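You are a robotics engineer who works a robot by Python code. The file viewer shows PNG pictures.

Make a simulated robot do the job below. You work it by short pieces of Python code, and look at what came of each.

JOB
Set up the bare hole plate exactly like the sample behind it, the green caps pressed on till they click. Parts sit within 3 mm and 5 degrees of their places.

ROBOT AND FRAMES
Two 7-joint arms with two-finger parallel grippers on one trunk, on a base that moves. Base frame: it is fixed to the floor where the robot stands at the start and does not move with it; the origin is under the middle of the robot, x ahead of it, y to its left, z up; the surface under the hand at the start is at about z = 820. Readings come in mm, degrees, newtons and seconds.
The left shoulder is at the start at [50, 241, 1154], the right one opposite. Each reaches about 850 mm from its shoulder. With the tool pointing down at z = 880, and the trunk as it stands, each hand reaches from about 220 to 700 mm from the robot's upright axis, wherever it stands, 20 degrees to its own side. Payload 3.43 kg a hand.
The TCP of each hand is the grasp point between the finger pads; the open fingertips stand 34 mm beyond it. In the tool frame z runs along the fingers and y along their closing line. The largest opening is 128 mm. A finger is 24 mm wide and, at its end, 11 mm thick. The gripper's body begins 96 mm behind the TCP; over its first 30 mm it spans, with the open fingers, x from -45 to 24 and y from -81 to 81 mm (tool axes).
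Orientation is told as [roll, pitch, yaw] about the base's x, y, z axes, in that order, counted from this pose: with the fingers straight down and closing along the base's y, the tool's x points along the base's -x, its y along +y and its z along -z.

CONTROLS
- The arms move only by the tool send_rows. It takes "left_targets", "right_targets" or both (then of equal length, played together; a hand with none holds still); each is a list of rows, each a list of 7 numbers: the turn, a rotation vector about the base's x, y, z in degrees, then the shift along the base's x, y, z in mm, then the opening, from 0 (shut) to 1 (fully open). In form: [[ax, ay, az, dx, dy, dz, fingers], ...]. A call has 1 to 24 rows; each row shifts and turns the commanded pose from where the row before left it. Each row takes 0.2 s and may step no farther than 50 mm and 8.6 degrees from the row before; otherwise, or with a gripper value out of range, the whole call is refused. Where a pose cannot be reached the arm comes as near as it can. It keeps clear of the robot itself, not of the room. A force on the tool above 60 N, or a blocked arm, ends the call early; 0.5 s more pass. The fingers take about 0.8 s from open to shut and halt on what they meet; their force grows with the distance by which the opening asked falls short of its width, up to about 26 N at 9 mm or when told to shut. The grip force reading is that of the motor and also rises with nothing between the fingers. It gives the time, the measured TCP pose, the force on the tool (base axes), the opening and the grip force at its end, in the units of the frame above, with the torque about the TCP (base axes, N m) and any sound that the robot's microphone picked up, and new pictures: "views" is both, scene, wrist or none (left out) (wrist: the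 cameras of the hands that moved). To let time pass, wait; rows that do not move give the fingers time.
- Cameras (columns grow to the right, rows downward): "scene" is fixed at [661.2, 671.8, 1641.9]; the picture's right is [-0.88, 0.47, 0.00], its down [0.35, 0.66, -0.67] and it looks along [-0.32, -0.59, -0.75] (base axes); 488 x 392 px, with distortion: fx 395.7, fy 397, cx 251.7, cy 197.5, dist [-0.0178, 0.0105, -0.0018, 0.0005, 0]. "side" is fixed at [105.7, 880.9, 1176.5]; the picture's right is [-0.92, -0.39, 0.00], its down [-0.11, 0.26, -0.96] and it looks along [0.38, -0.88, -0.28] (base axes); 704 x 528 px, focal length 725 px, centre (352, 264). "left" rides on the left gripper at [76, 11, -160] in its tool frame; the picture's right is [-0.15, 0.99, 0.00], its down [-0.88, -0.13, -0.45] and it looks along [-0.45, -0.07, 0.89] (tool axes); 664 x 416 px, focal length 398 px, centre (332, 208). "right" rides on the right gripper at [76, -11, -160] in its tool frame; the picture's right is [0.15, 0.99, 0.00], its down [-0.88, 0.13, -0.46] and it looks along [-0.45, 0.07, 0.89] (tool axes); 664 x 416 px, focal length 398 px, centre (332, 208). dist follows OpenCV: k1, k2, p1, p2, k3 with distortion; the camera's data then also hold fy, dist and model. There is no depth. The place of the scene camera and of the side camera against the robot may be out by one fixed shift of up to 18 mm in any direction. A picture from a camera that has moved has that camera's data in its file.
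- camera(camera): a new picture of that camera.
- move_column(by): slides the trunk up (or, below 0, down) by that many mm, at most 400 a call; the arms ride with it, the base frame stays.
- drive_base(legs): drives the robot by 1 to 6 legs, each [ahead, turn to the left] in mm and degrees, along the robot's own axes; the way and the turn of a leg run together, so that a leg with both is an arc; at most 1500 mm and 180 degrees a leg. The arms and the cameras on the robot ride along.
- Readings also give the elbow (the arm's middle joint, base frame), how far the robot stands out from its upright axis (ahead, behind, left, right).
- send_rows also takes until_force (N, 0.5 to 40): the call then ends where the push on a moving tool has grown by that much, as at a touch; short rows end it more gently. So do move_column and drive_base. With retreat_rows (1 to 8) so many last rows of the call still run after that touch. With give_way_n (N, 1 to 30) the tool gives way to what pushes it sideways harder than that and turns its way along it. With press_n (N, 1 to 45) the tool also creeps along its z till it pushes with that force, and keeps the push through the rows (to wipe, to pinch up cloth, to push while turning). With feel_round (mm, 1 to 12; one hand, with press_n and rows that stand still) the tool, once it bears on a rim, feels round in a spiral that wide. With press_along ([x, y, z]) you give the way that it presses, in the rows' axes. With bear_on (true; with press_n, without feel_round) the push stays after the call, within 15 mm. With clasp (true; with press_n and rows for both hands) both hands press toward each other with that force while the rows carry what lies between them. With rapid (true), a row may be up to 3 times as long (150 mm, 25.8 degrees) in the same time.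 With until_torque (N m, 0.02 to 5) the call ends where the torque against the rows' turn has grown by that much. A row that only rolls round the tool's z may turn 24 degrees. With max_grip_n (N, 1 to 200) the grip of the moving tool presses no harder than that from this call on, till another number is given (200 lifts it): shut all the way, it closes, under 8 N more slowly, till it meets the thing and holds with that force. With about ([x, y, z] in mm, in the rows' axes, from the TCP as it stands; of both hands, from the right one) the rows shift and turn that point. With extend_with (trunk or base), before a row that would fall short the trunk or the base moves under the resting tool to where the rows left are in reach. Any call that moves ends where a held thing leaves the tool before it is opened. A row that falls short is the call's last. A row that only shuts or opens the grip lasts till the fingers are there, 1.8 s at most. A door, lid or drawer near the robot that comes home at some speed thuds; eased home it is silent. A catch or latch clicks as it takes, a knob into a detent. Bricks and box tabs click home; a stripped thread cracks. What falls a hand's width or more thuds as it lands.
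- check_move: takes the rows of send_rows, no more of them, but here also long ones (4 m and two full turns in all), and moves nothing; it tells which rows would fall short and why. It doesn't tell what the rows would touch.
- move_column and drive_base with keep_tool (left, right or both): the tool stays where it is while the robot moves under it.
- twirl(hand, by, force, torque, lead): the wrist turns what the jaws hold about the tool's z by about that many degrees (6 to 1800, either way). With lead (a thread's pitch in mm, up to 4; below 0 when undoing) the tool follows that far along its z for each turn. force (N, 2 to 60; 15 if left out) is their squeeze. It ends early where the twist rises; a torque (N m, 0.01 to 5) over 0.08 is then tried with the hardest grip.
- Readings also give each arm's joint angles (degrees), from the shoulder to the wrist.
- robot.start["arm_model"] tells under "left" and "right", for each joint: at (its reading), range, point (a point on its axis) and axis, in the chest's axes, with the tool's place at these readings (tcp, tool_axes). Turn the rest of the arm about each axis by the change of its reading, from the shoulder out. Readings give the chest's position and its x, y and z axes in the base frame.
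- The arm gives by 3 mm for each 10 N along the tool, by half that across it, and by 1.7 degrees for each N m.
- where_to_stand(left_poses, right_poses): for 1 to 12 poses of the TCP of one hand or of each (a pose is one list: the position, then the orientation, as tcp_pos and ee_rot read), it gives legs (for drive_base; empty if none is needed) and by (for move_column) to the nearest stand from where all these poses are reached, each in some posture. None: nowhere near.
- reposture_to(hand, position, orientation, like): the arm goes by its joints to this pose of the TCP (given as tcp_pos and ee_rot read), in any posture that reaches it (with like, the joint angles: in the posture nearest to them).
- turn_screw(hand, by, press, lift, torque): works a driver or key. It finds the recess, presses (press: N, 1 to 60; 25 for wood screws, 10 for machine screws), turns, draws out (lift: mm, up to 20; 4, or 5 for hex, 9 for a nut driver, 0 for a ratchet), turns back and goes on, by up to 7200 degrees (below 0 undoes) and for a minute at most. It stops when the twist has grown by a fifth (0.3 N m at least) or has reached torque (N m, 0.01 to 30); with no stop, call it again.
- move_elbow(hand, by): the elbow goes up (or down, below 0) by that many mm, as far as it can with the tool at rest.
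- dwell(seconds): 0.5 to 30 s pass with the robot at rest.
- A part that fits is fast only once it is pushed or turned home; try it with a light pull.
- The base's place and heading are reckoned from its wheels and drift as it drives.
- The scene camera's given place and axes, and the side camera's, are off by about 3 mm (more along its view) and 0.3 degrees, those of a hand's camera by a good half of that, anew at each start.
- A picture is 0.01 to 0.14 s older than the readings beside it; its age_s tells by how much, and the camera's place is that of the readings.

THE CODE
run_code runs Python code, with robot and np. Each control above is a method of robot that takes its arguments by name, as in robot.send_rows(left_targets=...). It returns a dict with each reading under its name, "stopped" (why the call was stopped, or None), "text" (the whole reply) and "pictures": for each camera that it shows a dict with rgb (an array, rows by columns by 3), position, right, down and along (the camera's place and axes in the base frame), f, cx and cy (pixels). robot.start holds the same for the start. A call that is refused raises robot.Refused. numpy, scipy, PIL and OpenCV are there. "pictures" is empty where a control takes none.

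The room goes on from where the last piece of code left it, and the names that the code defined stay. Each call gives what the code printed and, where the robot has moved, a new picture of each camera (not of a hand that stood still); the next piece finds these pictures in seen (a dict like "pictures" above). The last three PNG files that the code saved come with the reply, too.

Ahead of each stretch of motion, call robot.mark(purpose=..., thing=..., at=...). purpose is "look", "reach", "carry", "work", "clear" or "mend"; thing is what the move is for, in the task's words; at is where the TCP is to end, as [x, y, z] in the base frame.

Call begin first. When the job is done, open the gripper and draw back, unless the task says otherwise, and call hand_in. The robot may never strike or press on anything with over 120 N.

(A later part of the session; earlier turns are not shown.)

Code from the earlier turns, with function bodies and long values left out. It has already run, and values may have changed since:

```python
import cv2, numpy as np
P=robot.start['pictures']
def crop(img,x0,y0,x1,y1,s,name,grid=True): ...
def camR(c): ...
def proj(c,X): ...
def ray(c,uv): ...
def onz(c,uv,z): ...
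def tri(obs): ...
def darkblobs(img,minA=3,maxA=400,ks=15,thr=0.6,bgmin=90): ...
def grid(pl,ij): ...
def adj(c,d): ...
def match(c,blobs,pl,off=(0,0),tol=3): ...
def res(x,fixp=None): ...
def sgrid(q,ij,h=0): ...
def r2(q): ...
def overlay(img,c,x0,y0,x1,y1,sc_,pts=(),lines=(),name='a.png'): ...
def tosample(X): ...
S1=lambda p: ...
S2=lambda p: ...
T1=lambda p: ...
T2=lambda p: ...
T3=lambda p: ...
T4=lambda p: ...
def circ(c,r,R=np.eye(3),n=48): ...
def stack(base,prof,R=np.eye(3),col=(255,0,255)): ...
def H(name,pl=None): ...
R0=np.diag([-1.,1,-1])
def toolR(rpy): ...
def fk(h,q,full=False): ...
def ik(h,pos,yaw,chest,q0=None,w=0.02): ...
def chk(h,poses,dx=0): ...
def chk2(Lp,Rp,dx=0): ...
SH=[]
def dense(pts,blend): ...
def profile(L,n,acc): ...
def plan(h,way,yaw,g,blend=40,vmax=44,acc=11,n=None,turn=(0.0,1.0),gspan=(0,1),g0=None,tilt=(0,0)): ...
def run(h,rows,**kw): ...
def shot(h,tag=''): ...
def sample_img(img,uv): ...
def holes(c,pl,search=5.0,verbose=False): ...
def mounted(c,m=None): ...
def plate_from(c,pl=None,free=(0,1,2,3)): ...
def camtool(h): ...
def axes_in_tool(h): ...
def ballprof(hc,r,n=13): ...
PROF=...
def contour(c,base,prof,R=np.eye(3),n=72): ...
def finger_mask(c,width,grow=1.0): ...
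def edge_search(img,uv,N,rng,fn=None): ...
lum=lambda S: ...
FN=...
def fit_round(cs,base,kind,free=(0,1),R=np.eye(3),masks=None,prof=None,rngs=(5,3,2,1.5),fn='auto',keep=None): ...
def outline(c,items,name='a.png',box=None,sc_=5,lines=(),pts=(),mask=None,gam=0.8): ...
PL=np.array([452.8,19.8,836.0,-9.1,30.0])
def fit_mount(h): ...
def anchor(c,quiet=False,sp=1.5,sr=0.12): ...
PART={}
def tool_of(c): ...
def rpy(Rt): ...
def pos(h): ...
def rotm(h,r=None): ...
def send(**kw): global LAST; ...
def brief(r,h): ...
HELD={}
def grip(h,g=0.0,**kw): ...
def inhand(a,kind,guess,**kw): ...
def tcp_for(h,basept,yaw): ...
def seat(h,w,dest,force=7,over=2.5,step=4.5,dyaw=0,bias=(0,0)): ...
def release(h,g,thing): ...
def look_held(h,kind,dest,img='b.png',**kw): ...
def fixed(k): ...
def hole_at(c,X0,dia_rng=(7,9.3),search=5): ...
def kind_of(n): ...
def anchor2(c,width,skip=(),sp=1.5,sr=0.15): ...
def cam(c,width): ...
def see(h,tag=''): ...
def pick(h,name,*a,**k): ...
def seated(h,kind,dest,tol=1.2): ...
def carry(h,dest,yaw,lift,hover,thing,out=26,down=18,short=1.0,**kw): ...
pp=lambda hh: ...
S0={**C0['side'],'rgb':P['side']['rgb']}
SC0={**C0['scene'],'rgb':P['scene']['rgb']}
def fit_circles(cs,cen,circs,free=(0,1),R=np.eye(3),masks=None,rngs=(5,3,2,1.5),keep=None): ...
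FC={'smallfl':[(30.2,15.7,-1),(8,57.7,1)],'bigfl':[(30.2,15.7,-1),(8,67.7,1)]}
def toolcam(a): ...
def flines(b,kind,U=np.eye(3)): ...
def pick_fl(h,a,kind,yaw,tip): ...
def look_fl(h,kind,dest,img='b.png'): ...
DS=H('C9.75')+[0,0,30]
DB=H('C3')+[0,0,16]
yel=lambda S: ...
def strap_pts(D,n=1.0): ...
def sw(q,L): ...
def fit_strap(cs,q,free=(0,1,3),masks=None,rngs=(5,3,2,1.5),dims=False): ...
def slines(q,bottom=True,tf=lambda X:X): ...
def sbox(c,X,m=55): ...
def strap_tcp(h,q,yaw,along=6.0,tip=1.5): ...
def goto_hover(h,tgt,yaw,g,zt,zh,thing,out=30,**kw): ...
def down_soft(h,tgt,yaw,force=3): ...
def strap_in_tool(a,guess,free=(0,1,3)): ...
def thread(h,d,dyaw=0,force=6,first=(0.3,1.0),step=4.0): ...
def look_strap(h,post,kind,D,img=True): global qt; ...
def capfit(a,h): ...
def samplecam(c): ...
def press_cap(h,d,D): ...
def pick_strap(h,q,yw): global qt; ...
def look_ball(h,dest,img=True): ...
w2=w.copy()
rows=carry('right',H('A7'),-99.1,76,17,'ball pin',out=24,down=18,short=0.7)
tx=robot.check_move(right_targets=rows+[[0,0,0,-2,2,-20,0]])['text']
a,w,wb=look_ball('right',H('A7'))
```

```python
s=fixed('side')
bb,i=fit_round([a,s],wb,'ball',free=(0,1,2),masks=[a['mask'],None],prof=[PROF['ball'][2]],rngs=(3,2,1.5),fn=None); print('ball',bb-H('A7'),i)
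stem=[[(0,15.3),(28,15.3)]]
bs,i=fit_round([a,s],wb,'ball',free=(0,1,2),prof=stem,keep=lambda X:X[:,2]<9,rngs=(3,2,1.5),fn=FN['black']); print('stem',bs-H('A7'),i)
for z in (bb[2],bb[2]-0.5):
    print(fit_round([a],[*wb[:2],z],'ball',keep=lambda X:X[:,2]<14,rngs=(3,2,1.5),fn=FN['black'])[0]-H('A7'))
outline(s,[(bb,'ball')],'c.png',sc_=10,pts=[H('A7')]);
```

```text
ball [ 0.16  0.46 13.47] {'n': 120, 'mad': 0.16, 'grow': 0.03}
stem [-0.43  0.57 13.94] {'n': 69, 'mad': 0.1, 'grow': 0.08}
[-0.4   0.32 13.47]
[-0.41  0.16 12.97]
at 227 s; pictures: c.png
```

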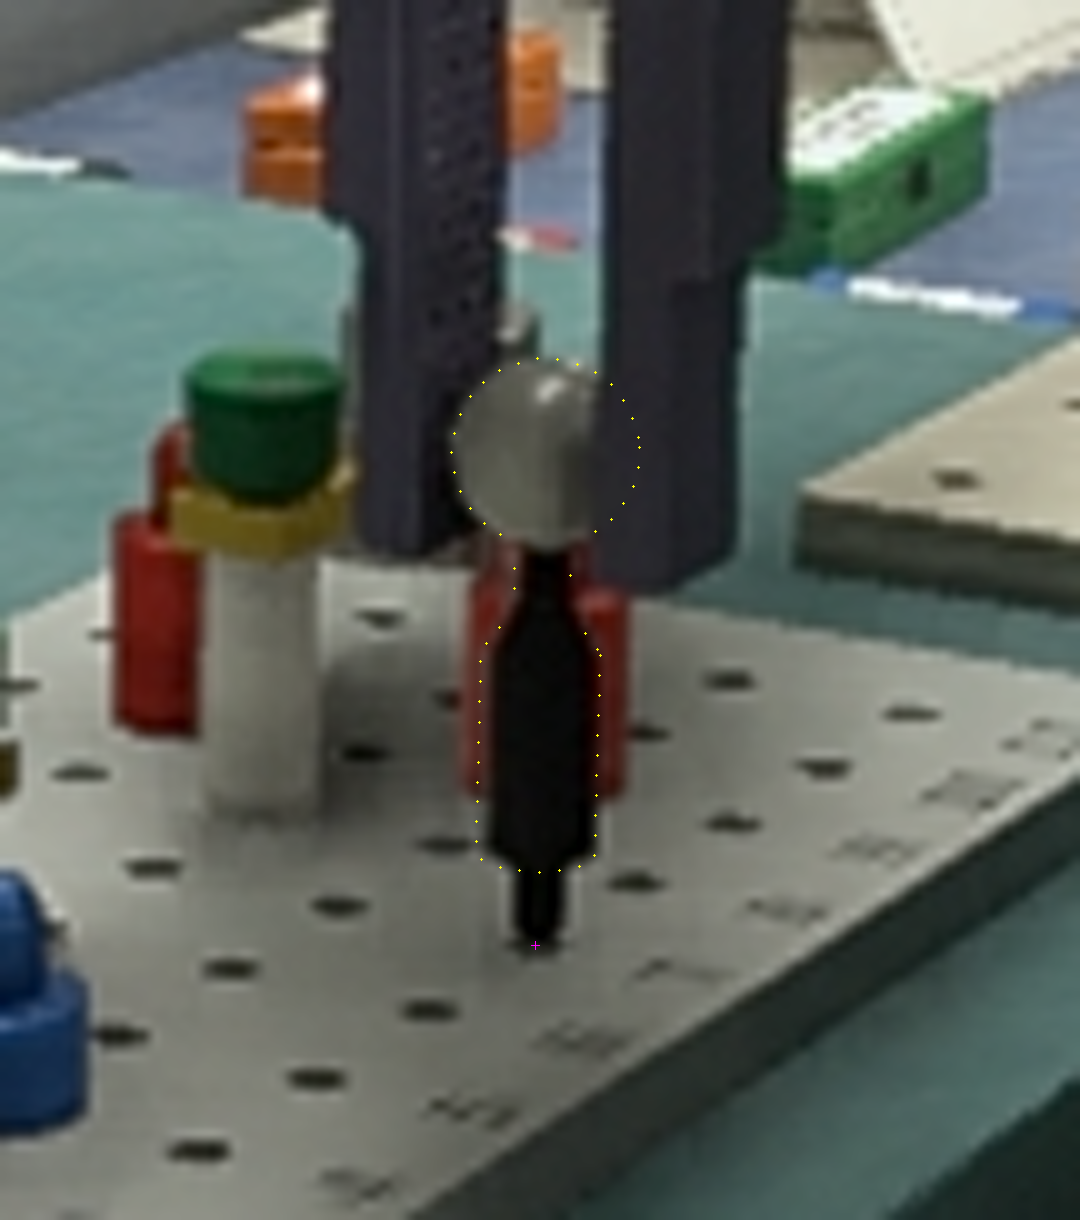

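```python
HELD['right']=np.array([2.0,0.0,73.9])
thread('right',np.array([0.4,-0.2,-15.7]),force=6,first=(0.6,1.8),step=3.5)
a,w,wb=look_ball('right',H('A7'))
```

```text
correct [  0.4  -0.2 -15.7] 0
right t 228.9 pos [389.1, -0.0, 912.0] rot [-0.2, 0.3, -98.9] F [-0.3, -0.4, 5.0] M [-0.01, 0.06, 0.0] w 23.8 gf 26.2 stopped: None
  anchor 15 holes + 0 tray, shift [-0.16 -0.28  0.33  0.01  0.09  0.02] res 0.79
  tool [389.7   -2.13 911.23] [ -0.34   0.18 -98.81]
  ball [ 1.75  0.12 73.9 ] {'n': 81, 'mad': 0.17, 'grow': -0.01} stem [ 1.38 -0.34 73.9 ] {'n': 54, 'mad': 0.07, 'grow': -0.21} tilt deg [-0.52 -0.31] pin off [ 0.25 -0.16  1.34]
at 229 s; pictures: scene, right, side, b.png, c.png
```

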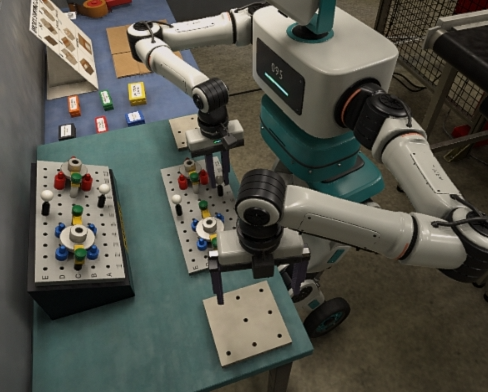

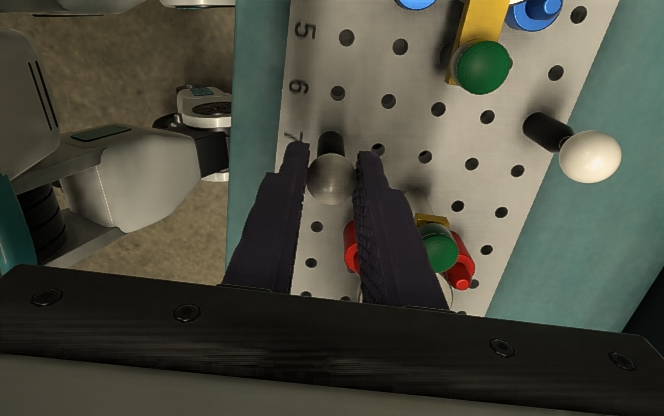

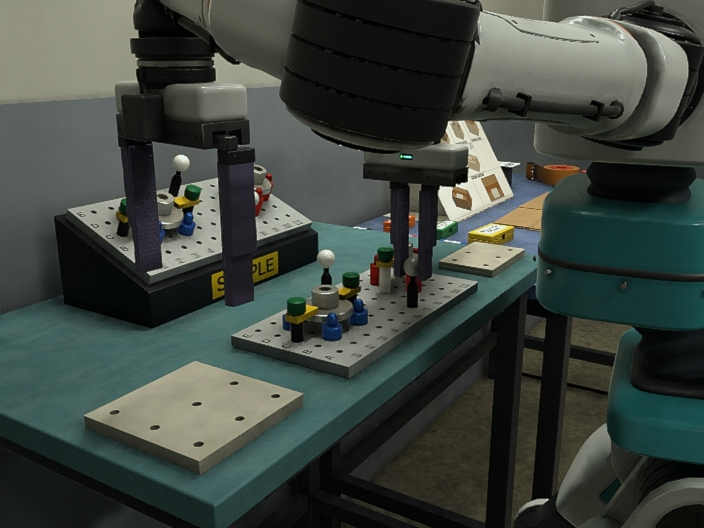

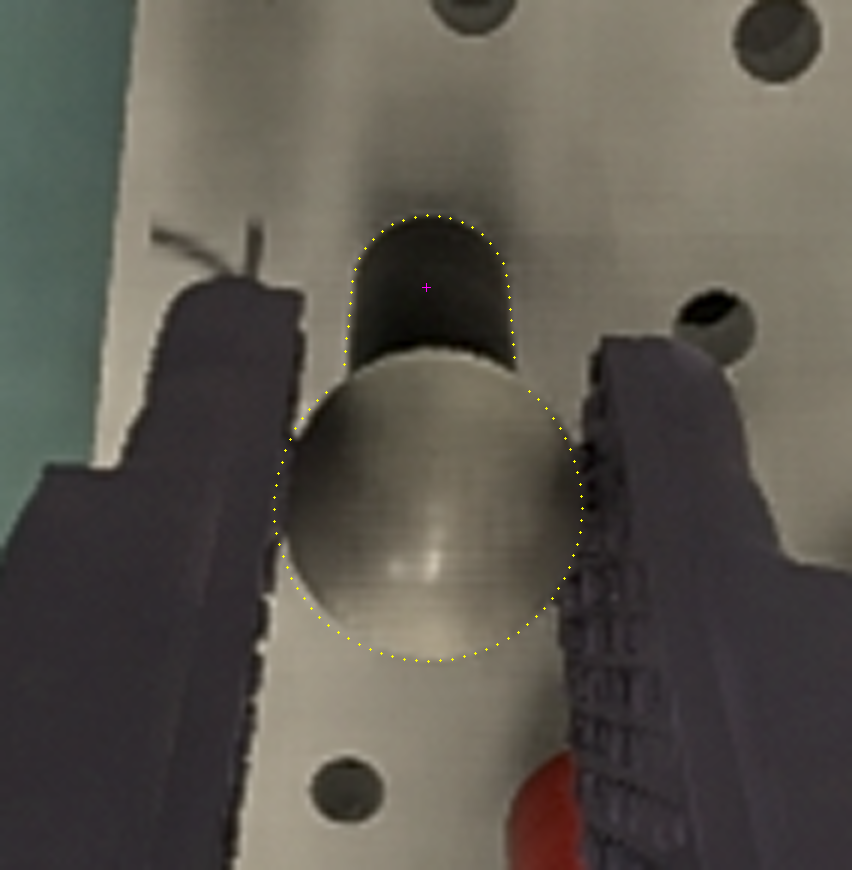

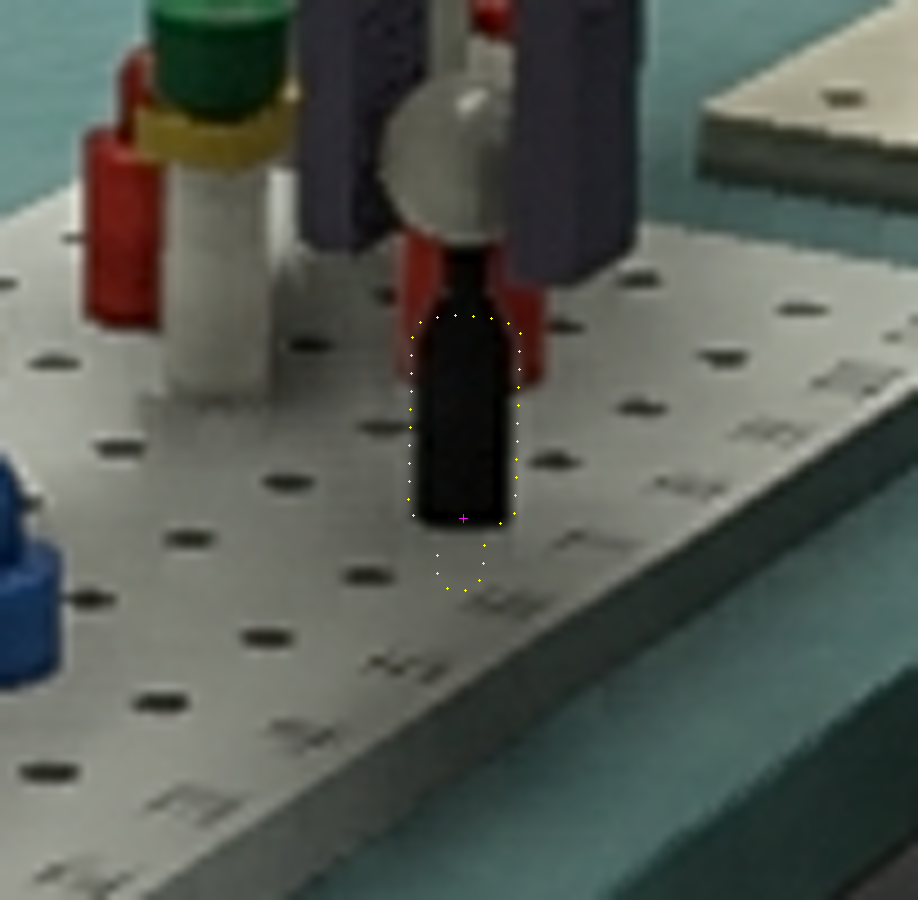

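```python
a_last=a
robot.mark(purpose='clear',thing='ball pin',at=[440,-220,1060])
grip('right',0.33); p=pos('right')
rows=plan('right',[[p[0],p[1],1000],[440,-220,1060]],-40,1.0,blend=[(48,70)],turn=(0.25,1.0),gspan=(0.35,1.0))
tx=robot.check_move(right_targets=rows)['text']; assert tx.startswith('every'),tx
run('right',rows)
aF=see('right','final'); s=fixed('side'); sc_=fixed('scene')
for n,k in [('B2','blue'),('D2','blue'),('B4','blue'),('D4','blue'),('B9','red'),('D9','red'),('C11','red'),('E6','ball'),('A7','ball')]:
    try:
        b,i=fit_round([s,sc_,aF],H(n),k,free=(0,1,2),masks=[None,None,aF['mask']],rngs=(1.5,1.5),prof=[PROF['ball'][2]] if k=='ball' else None); print(n,b-H(n),i)
    except Exception as e: print(n,e)
for n,y,x in (('E6',0,60),('A7',-30,-60)):
    print('sample',n,fit_round([samplecam(S0),samplecam(SC0)],[x,y,0],'ball',free=(0,1,2),prof=[PROF['ball'][2]],rngs=(2,1.5),fn=None)[0]-[x,y,0])
for n,z in (('C1',35.8),('C5',35.8),('C8',49.8)):
    b,i=fit_round([s,sc_],H(n)+[0,0,z],'cap',free=(0,1,2),rngs=(2,1.5),fn=None); print('cap',n,b-H(n),i)
crop(s['rgb'],225,225,485,385,6,'a.png'); crop(sc_['rgb'],150,145,270,285,8,'b.png')
```

```text
right t 230.1 pos [389.1, -0.0, 912.0] rot [-0.1, 0.3, -98.9] F [0.3, 0.3, 0.1] M [0.03, 0.0, 0.02] w 41.6 gf 0.0 stopped: None
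right t 233.0 pos [440.3, -219.4, 1058.5] rot [0.6, -0.1, -40.3] F [0.4, 0.1, 0.0] M [0.0, 0.02, -0.04] w 128.1 gf 0.1 stopped: None
  anchor 7 holes + 5 tray, shift [ 0.29 -0.72 -0.39 -0.07  0.    0.08] res 0.44
  tool [ 441.34 -218.62 1058.12] [  0.47  -0.16 -40.17]
B2 [-5.4  11.79  5.12] {'n': 72, 'mad': 0.17, 'grow': -0.53}
D2 [-0.08 -1.03  0.05] {'n': 65, 'mad': 0.16, 'grow': 0.13}
B4 [-0.66  0.71  0.06] {'n': 81, 'mad': 0.14, 'grow': -0.35}
D4 [-0.22 -2.75  1.34] {'n': 32, 'mad': 0.23, 'grow': -0.3}
B9 [ 0.69 -1.37 -0.31] {'n': 85, 'mad': 0.12, 'grow': -0.15}
D9 [-0.49 -0.3   0.37] {'n': 146, 'mad': 0.09, 'grow': -0.25}
C11 [-0.14 -0.09  0.61] {'n': 158, 'mad': 0.17, 'grow': -0.14}
E6 [ 0.11 -0.28 -0.15] {'n': 196, 'mad': 0.19, 'grow': -0.0}
A7 [0.24 0.3  0.03] {'n': 83, 'mad': 0.16, 'grow': 0.07}
sample E6 [-0.36  0.49  0.08]
sample A7 [-0.71  0.83  0.47]
cap C1 [ 0.9  -1.24 36.32] {'n': 91, 'mad': 0.2, 'grow': -0.12}
cap C5 [ 0.41  0.   36.56] {'n': 93, 'mad': 0.19, 'grow': -0.1}
cap C8 [ 0.22  0.55 49.84] {'n': 81, 'mad': 0.29, 'grow': 0.12}
at 233 s; pictures: scene, right, side, a.png, b.png
```

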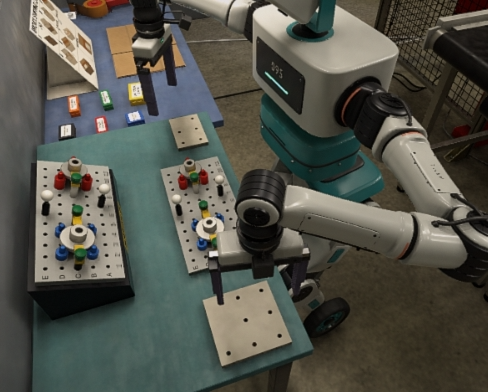

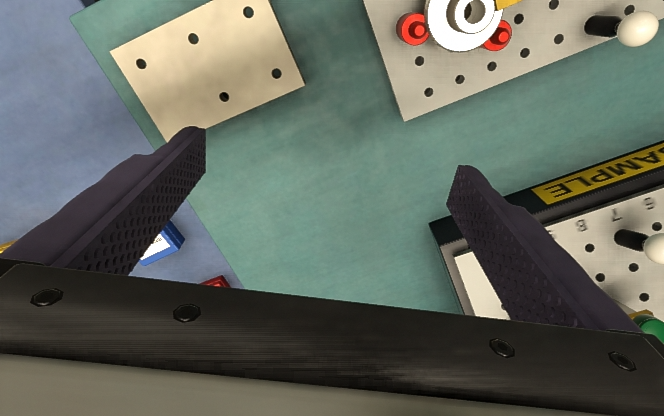

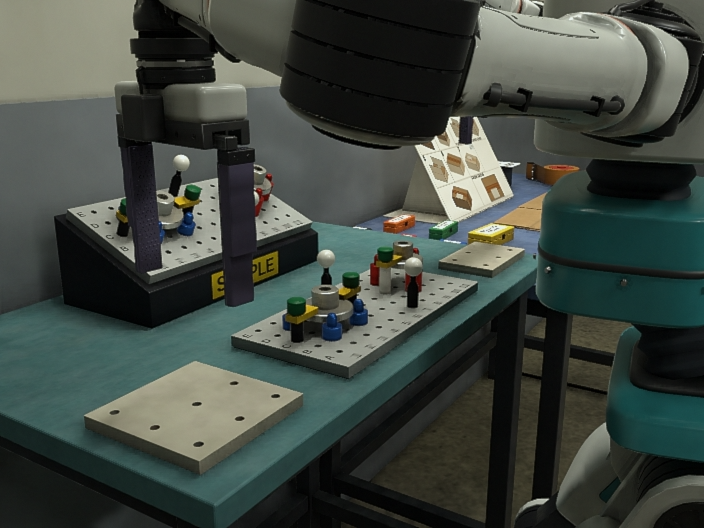

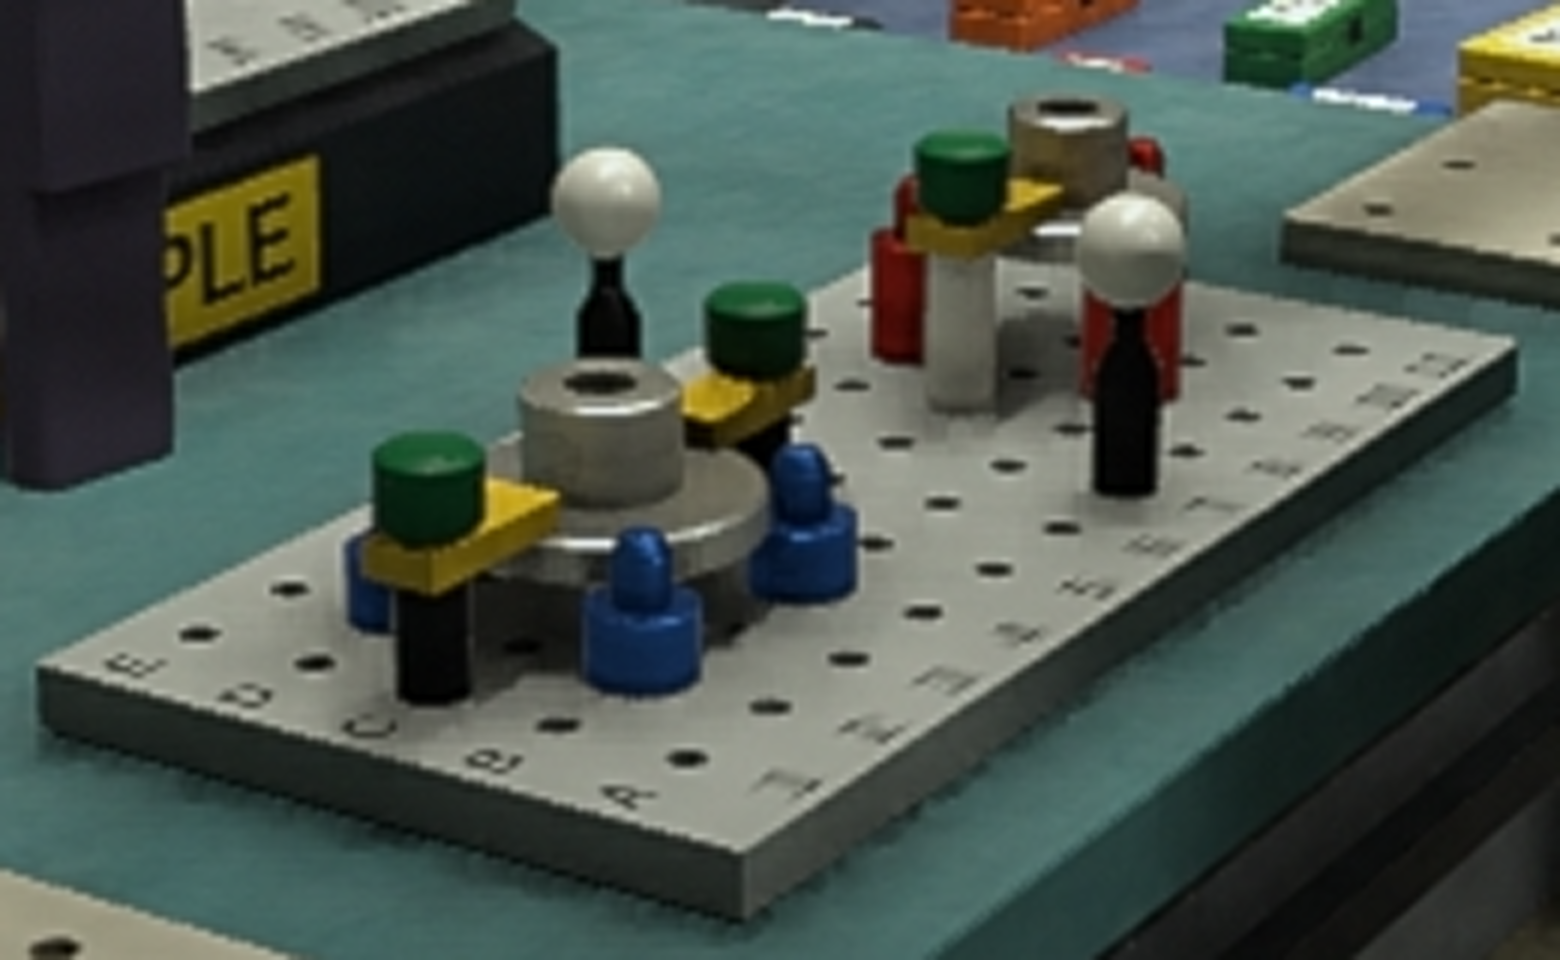

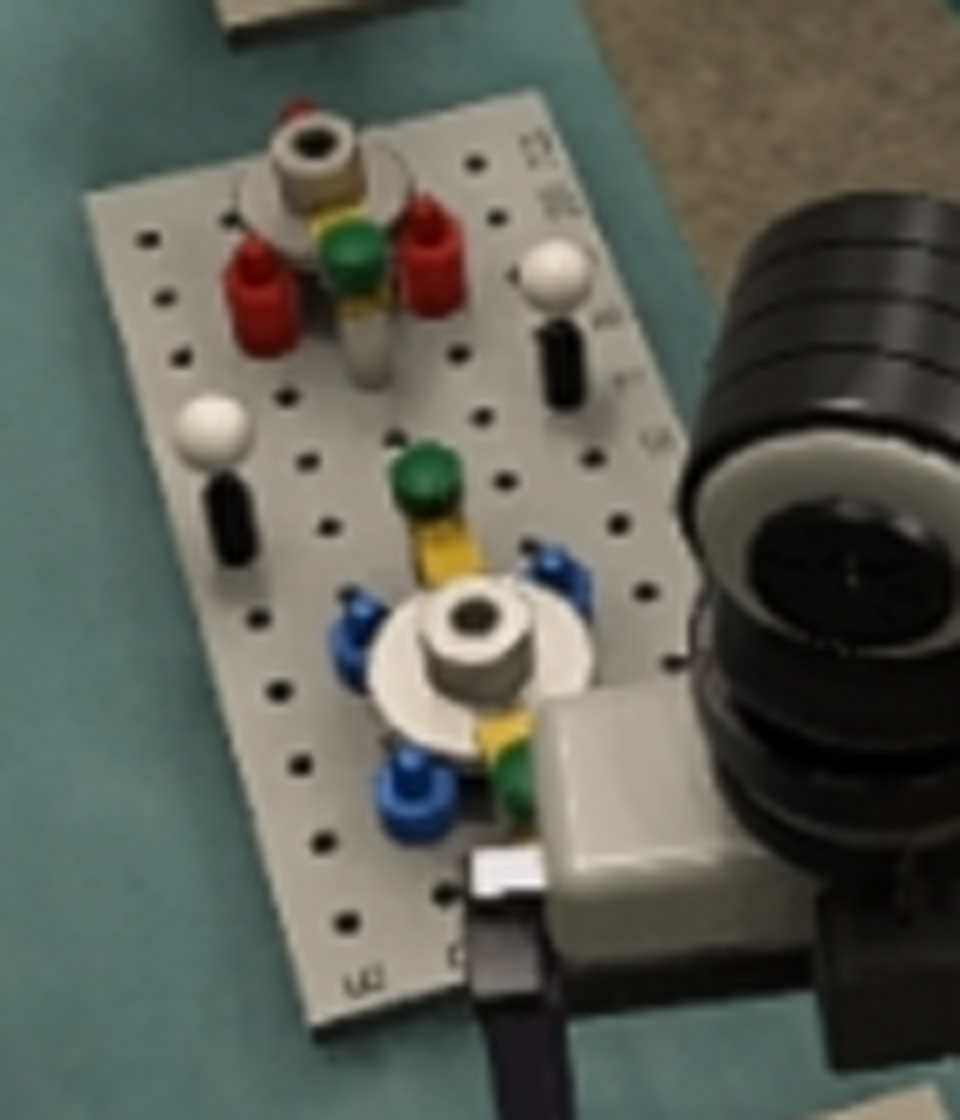

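```python
print('B2 side only',fit_round([s],H('B2'),'blue',free=(0,2),rngs=(1.5,1.5))[0]-H('B2'))
aC1=cam([c for c in SH if c['hand']=='left' and c['tag']=='cap pressed'][-1],21.9)
aC5=cam([c for c in SH if c['hand']=='right' and c['tag']=='cap pressed'][-1],21.8)
aC8=cam([c for c in SH if c['hand']=='right' and c['tag']=='cap pressed'][0],22)
print('B2 hand',fit_round([aC1],H('B2'),'blue',keep=lambda X:X[:,1]>-2,rngs=(1.5,1.5))[0]-H('B2'),'D4 hand',fit_round([aC5],H('D4'),'blue',keep=lambda X:X[:,1]<2,rngs=(1.5,1.5))[0]-H('D4'))
print('big flange',fit_circles([aC1,aC5,sc_],DB,FC['bigfl'][:1],free=(0,1,2),rngs=(2,1.5))[0]-DB)
print('small flange',fit_circles([aF,sc_,s],DS,FC['smallfl'][:1],free=(0,1,2),rngs=(2,1.5))[0]-DS)
for n,D in (('big',[0,90,16]),('small',[0,-112.5,30])): print('sample',n,fit_circles([samplecam(S0),samplecam(SC0)],D,FC['bigfl'][:1],free=(0,1,2),rngs=(2,1.5))[0]-D)
def capmask(c,base,w=None):
    m=np.zeros(c['rgb'].shape[:2],np.uint8); X=np.concatenate([circ(np.array(base)+[0,0,h],13.5) for h in(-3,17)])
    cv2.fillConvexPoly(m,np.round(cv2.convexHull((proj(c,X)-0.5).astype(np.float32))).astype(np.int32),1); m=m>0
    return m|finger_mask(c,w) if w else m
ims=[]
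for n,c,z,d,w_ in (('C1',aC1,34,-99.1,22),('C5',a_last,34,80.9,24),('C5',aC5,34,80.9,22),('C8',aC8,48,-99.1,22)):
    q,i=fit_strap(c,[*H(n)[:2],836+z,d],masks=[capmask(c,H(n)+[0,0,z+2],w_)],rngs=(2.5,1.5)); print('strap',n,q[:2]-H(n)[:2],'angle off',round(q[3]-d,1),i)
L=[]
for n,z,d in (('C1',34,-99.1),('C5',34,80.9),('C8',48,-99.1)): L+=slines(np.r_[H(n)[:2],836+z,d],bottom=False)[:1]
outline(s,[(H('B2'),'blue'),(H('B4'),'blue'),(DB,'bigfl'),(DS,'smallfl')],'a.png',box=(270,232,435,352),sc_=9,lines=L)
L=[]
for y,z,d in ((150,34,-90),(30,34,90),(-60,48,-90)): L+=slines(np.array([0,y,z,d]),bottom=False)[:1]
outline(samplecam(S0),[([0,90,16],'bigfl'),([0,-112.5,30],'smallfl')],'b.png',box=(108,150,283,255),sc_=9,lines=L)
outline(samplecam(SC0),[],'c.png',box=(40,150,115,275),sc_=9,lines=L)
d=np.abs(cv2.GaussianBlur(sc_['rgb'],(3,3),0).astype(int)-cv2.GaussianBlur(P['scene']['rgb'],(3,3),0)).mean(2)
print('sample change',d[160:320,28:110].mean().round(1),d[160:320,28:110].max().round(1))
hs=holes(s,PL); print('plate in side',len(hs), np.abs(proj(s,grid(PL,hs[:,:2]))-hs[:,2:4]).mean() if len(hs) else None)
```

```text
B2 side only [ 0.13  0.   -0.03]
  anchor 6 holes + 0 tray, shift [ 0.9   1.34 -0.41  0.02 -0.04 -0.02] res 0.23
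  anchor 9 holes + 0 tray, shift [-0.22 -1.75  0.04  0.07  0.01  0.  ] res 0.36
  anchor 15 holes + 0 tray, shift [ 0.36 -0.69  0.01 -0.03 -0.09 -0.02] res 0.91
B2 hand [0.21 0.34 0.  ] D4 hand [-0.19 -0.01  0.  ]
big flange [ 0.64 -0.67  1.88]
small flange [ 0.82 -0.22  1.48]
sample big [-0.2   0.33  2.03]
sample small [-0.18  0.17  1.96]
strap C1 [ 0.39 -1.  ] angle off -0.0 {'n': 96, 'mad': 0.13, 'grow': [-0.26, -0.26, -0.26, 0.0]}
strap C5 [10.3  65.32] angle off -0.2 {'n': 2, 'mad': 0.0, 'grow': [0.0, 0.0, 0.0, 0.0]}
strap C5 [ 0.43 -0.  ] angle off 1.0 {'n': 61, 'mad': 0.24, 'grow': [-0.15, -0.15, -0.15, 0.0]}
strap C8 [ 0.33 -0.44] angle off 0.0 {'n': 49, 'mad': 0.1, 'grow': [-0.3, -0.3, -0.3, 0.0]}
sample change 2.3 82.7
plate in side 15 0.08305407146784015
at 233 s; pictures: a.png, b.png, c.png
```

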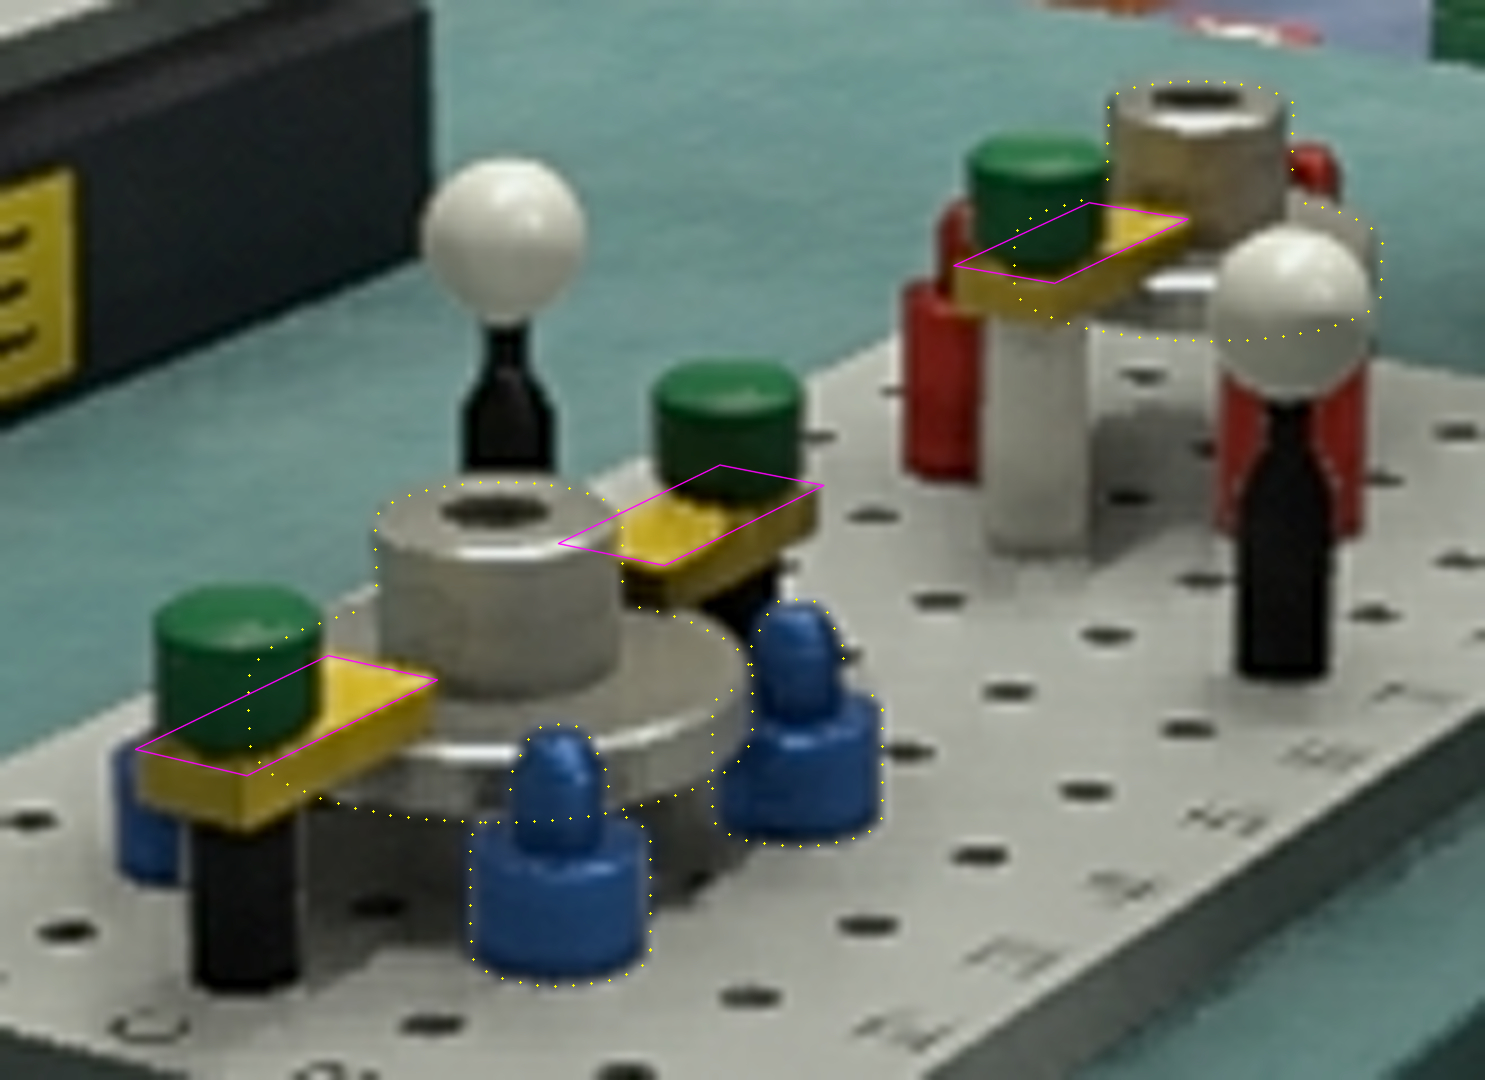

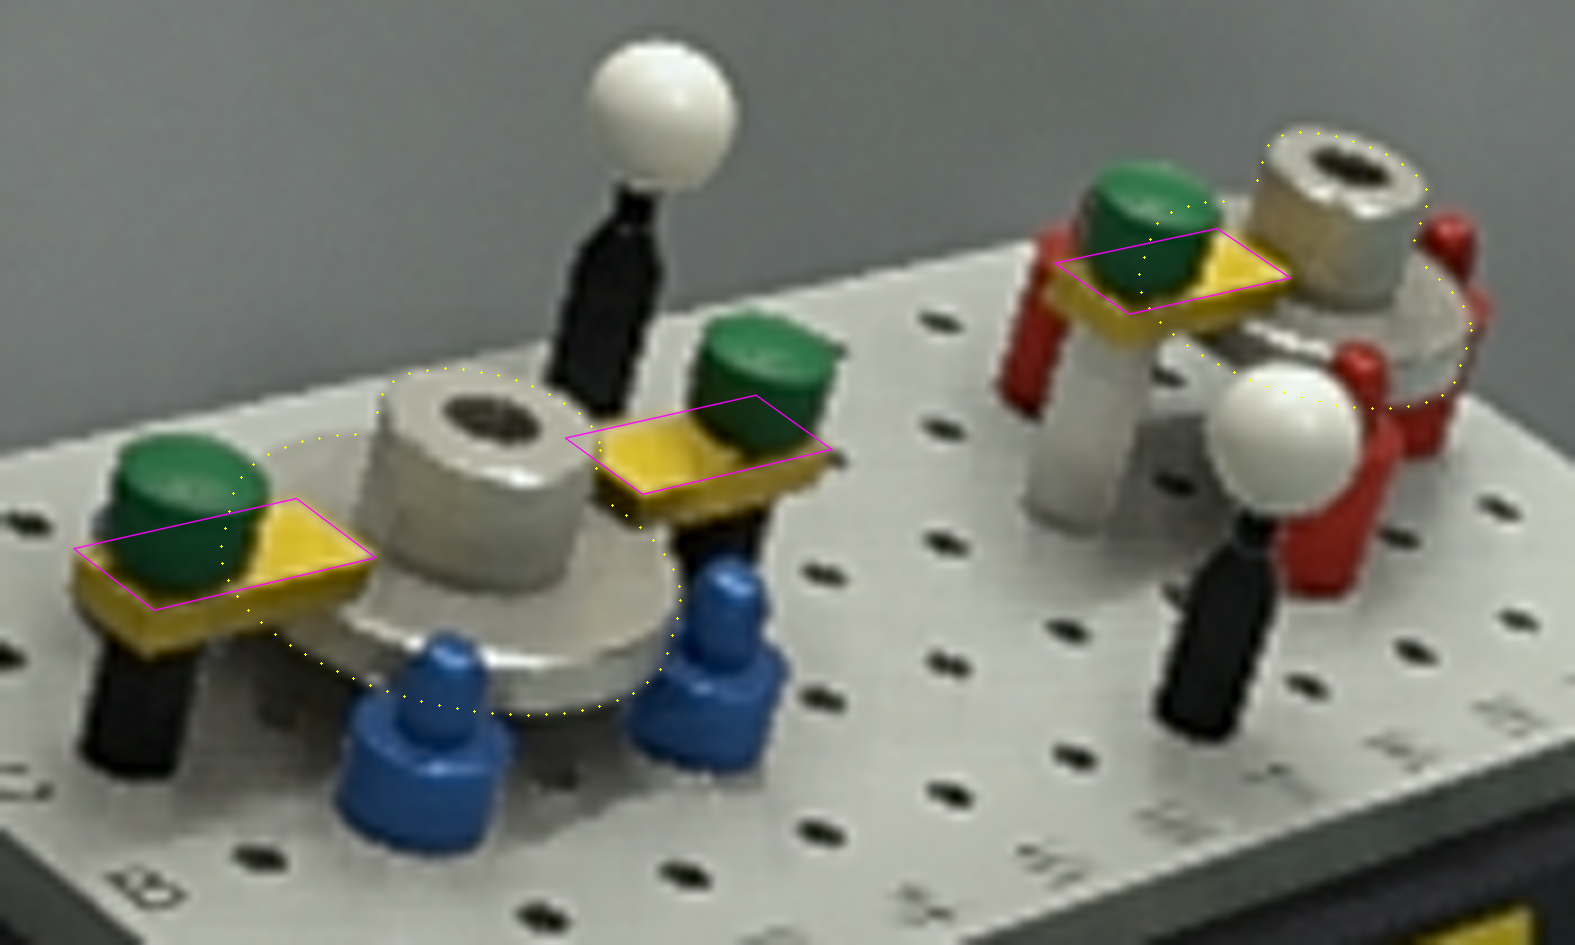

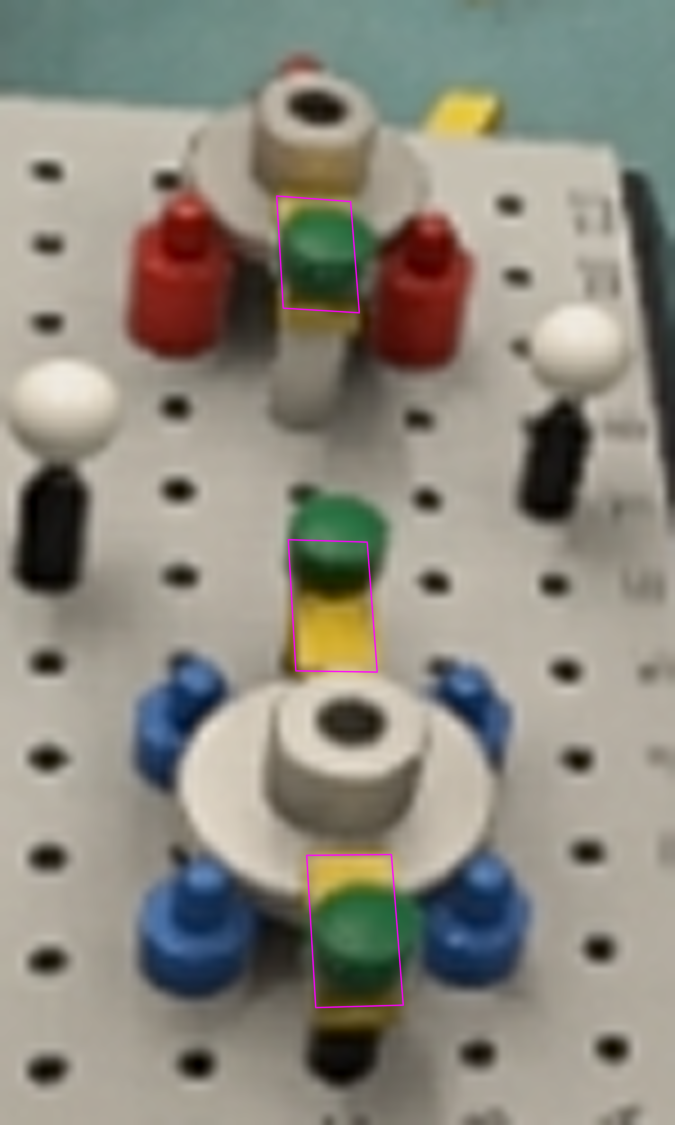

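Request:
hand_in()

```text
Handed in.
```

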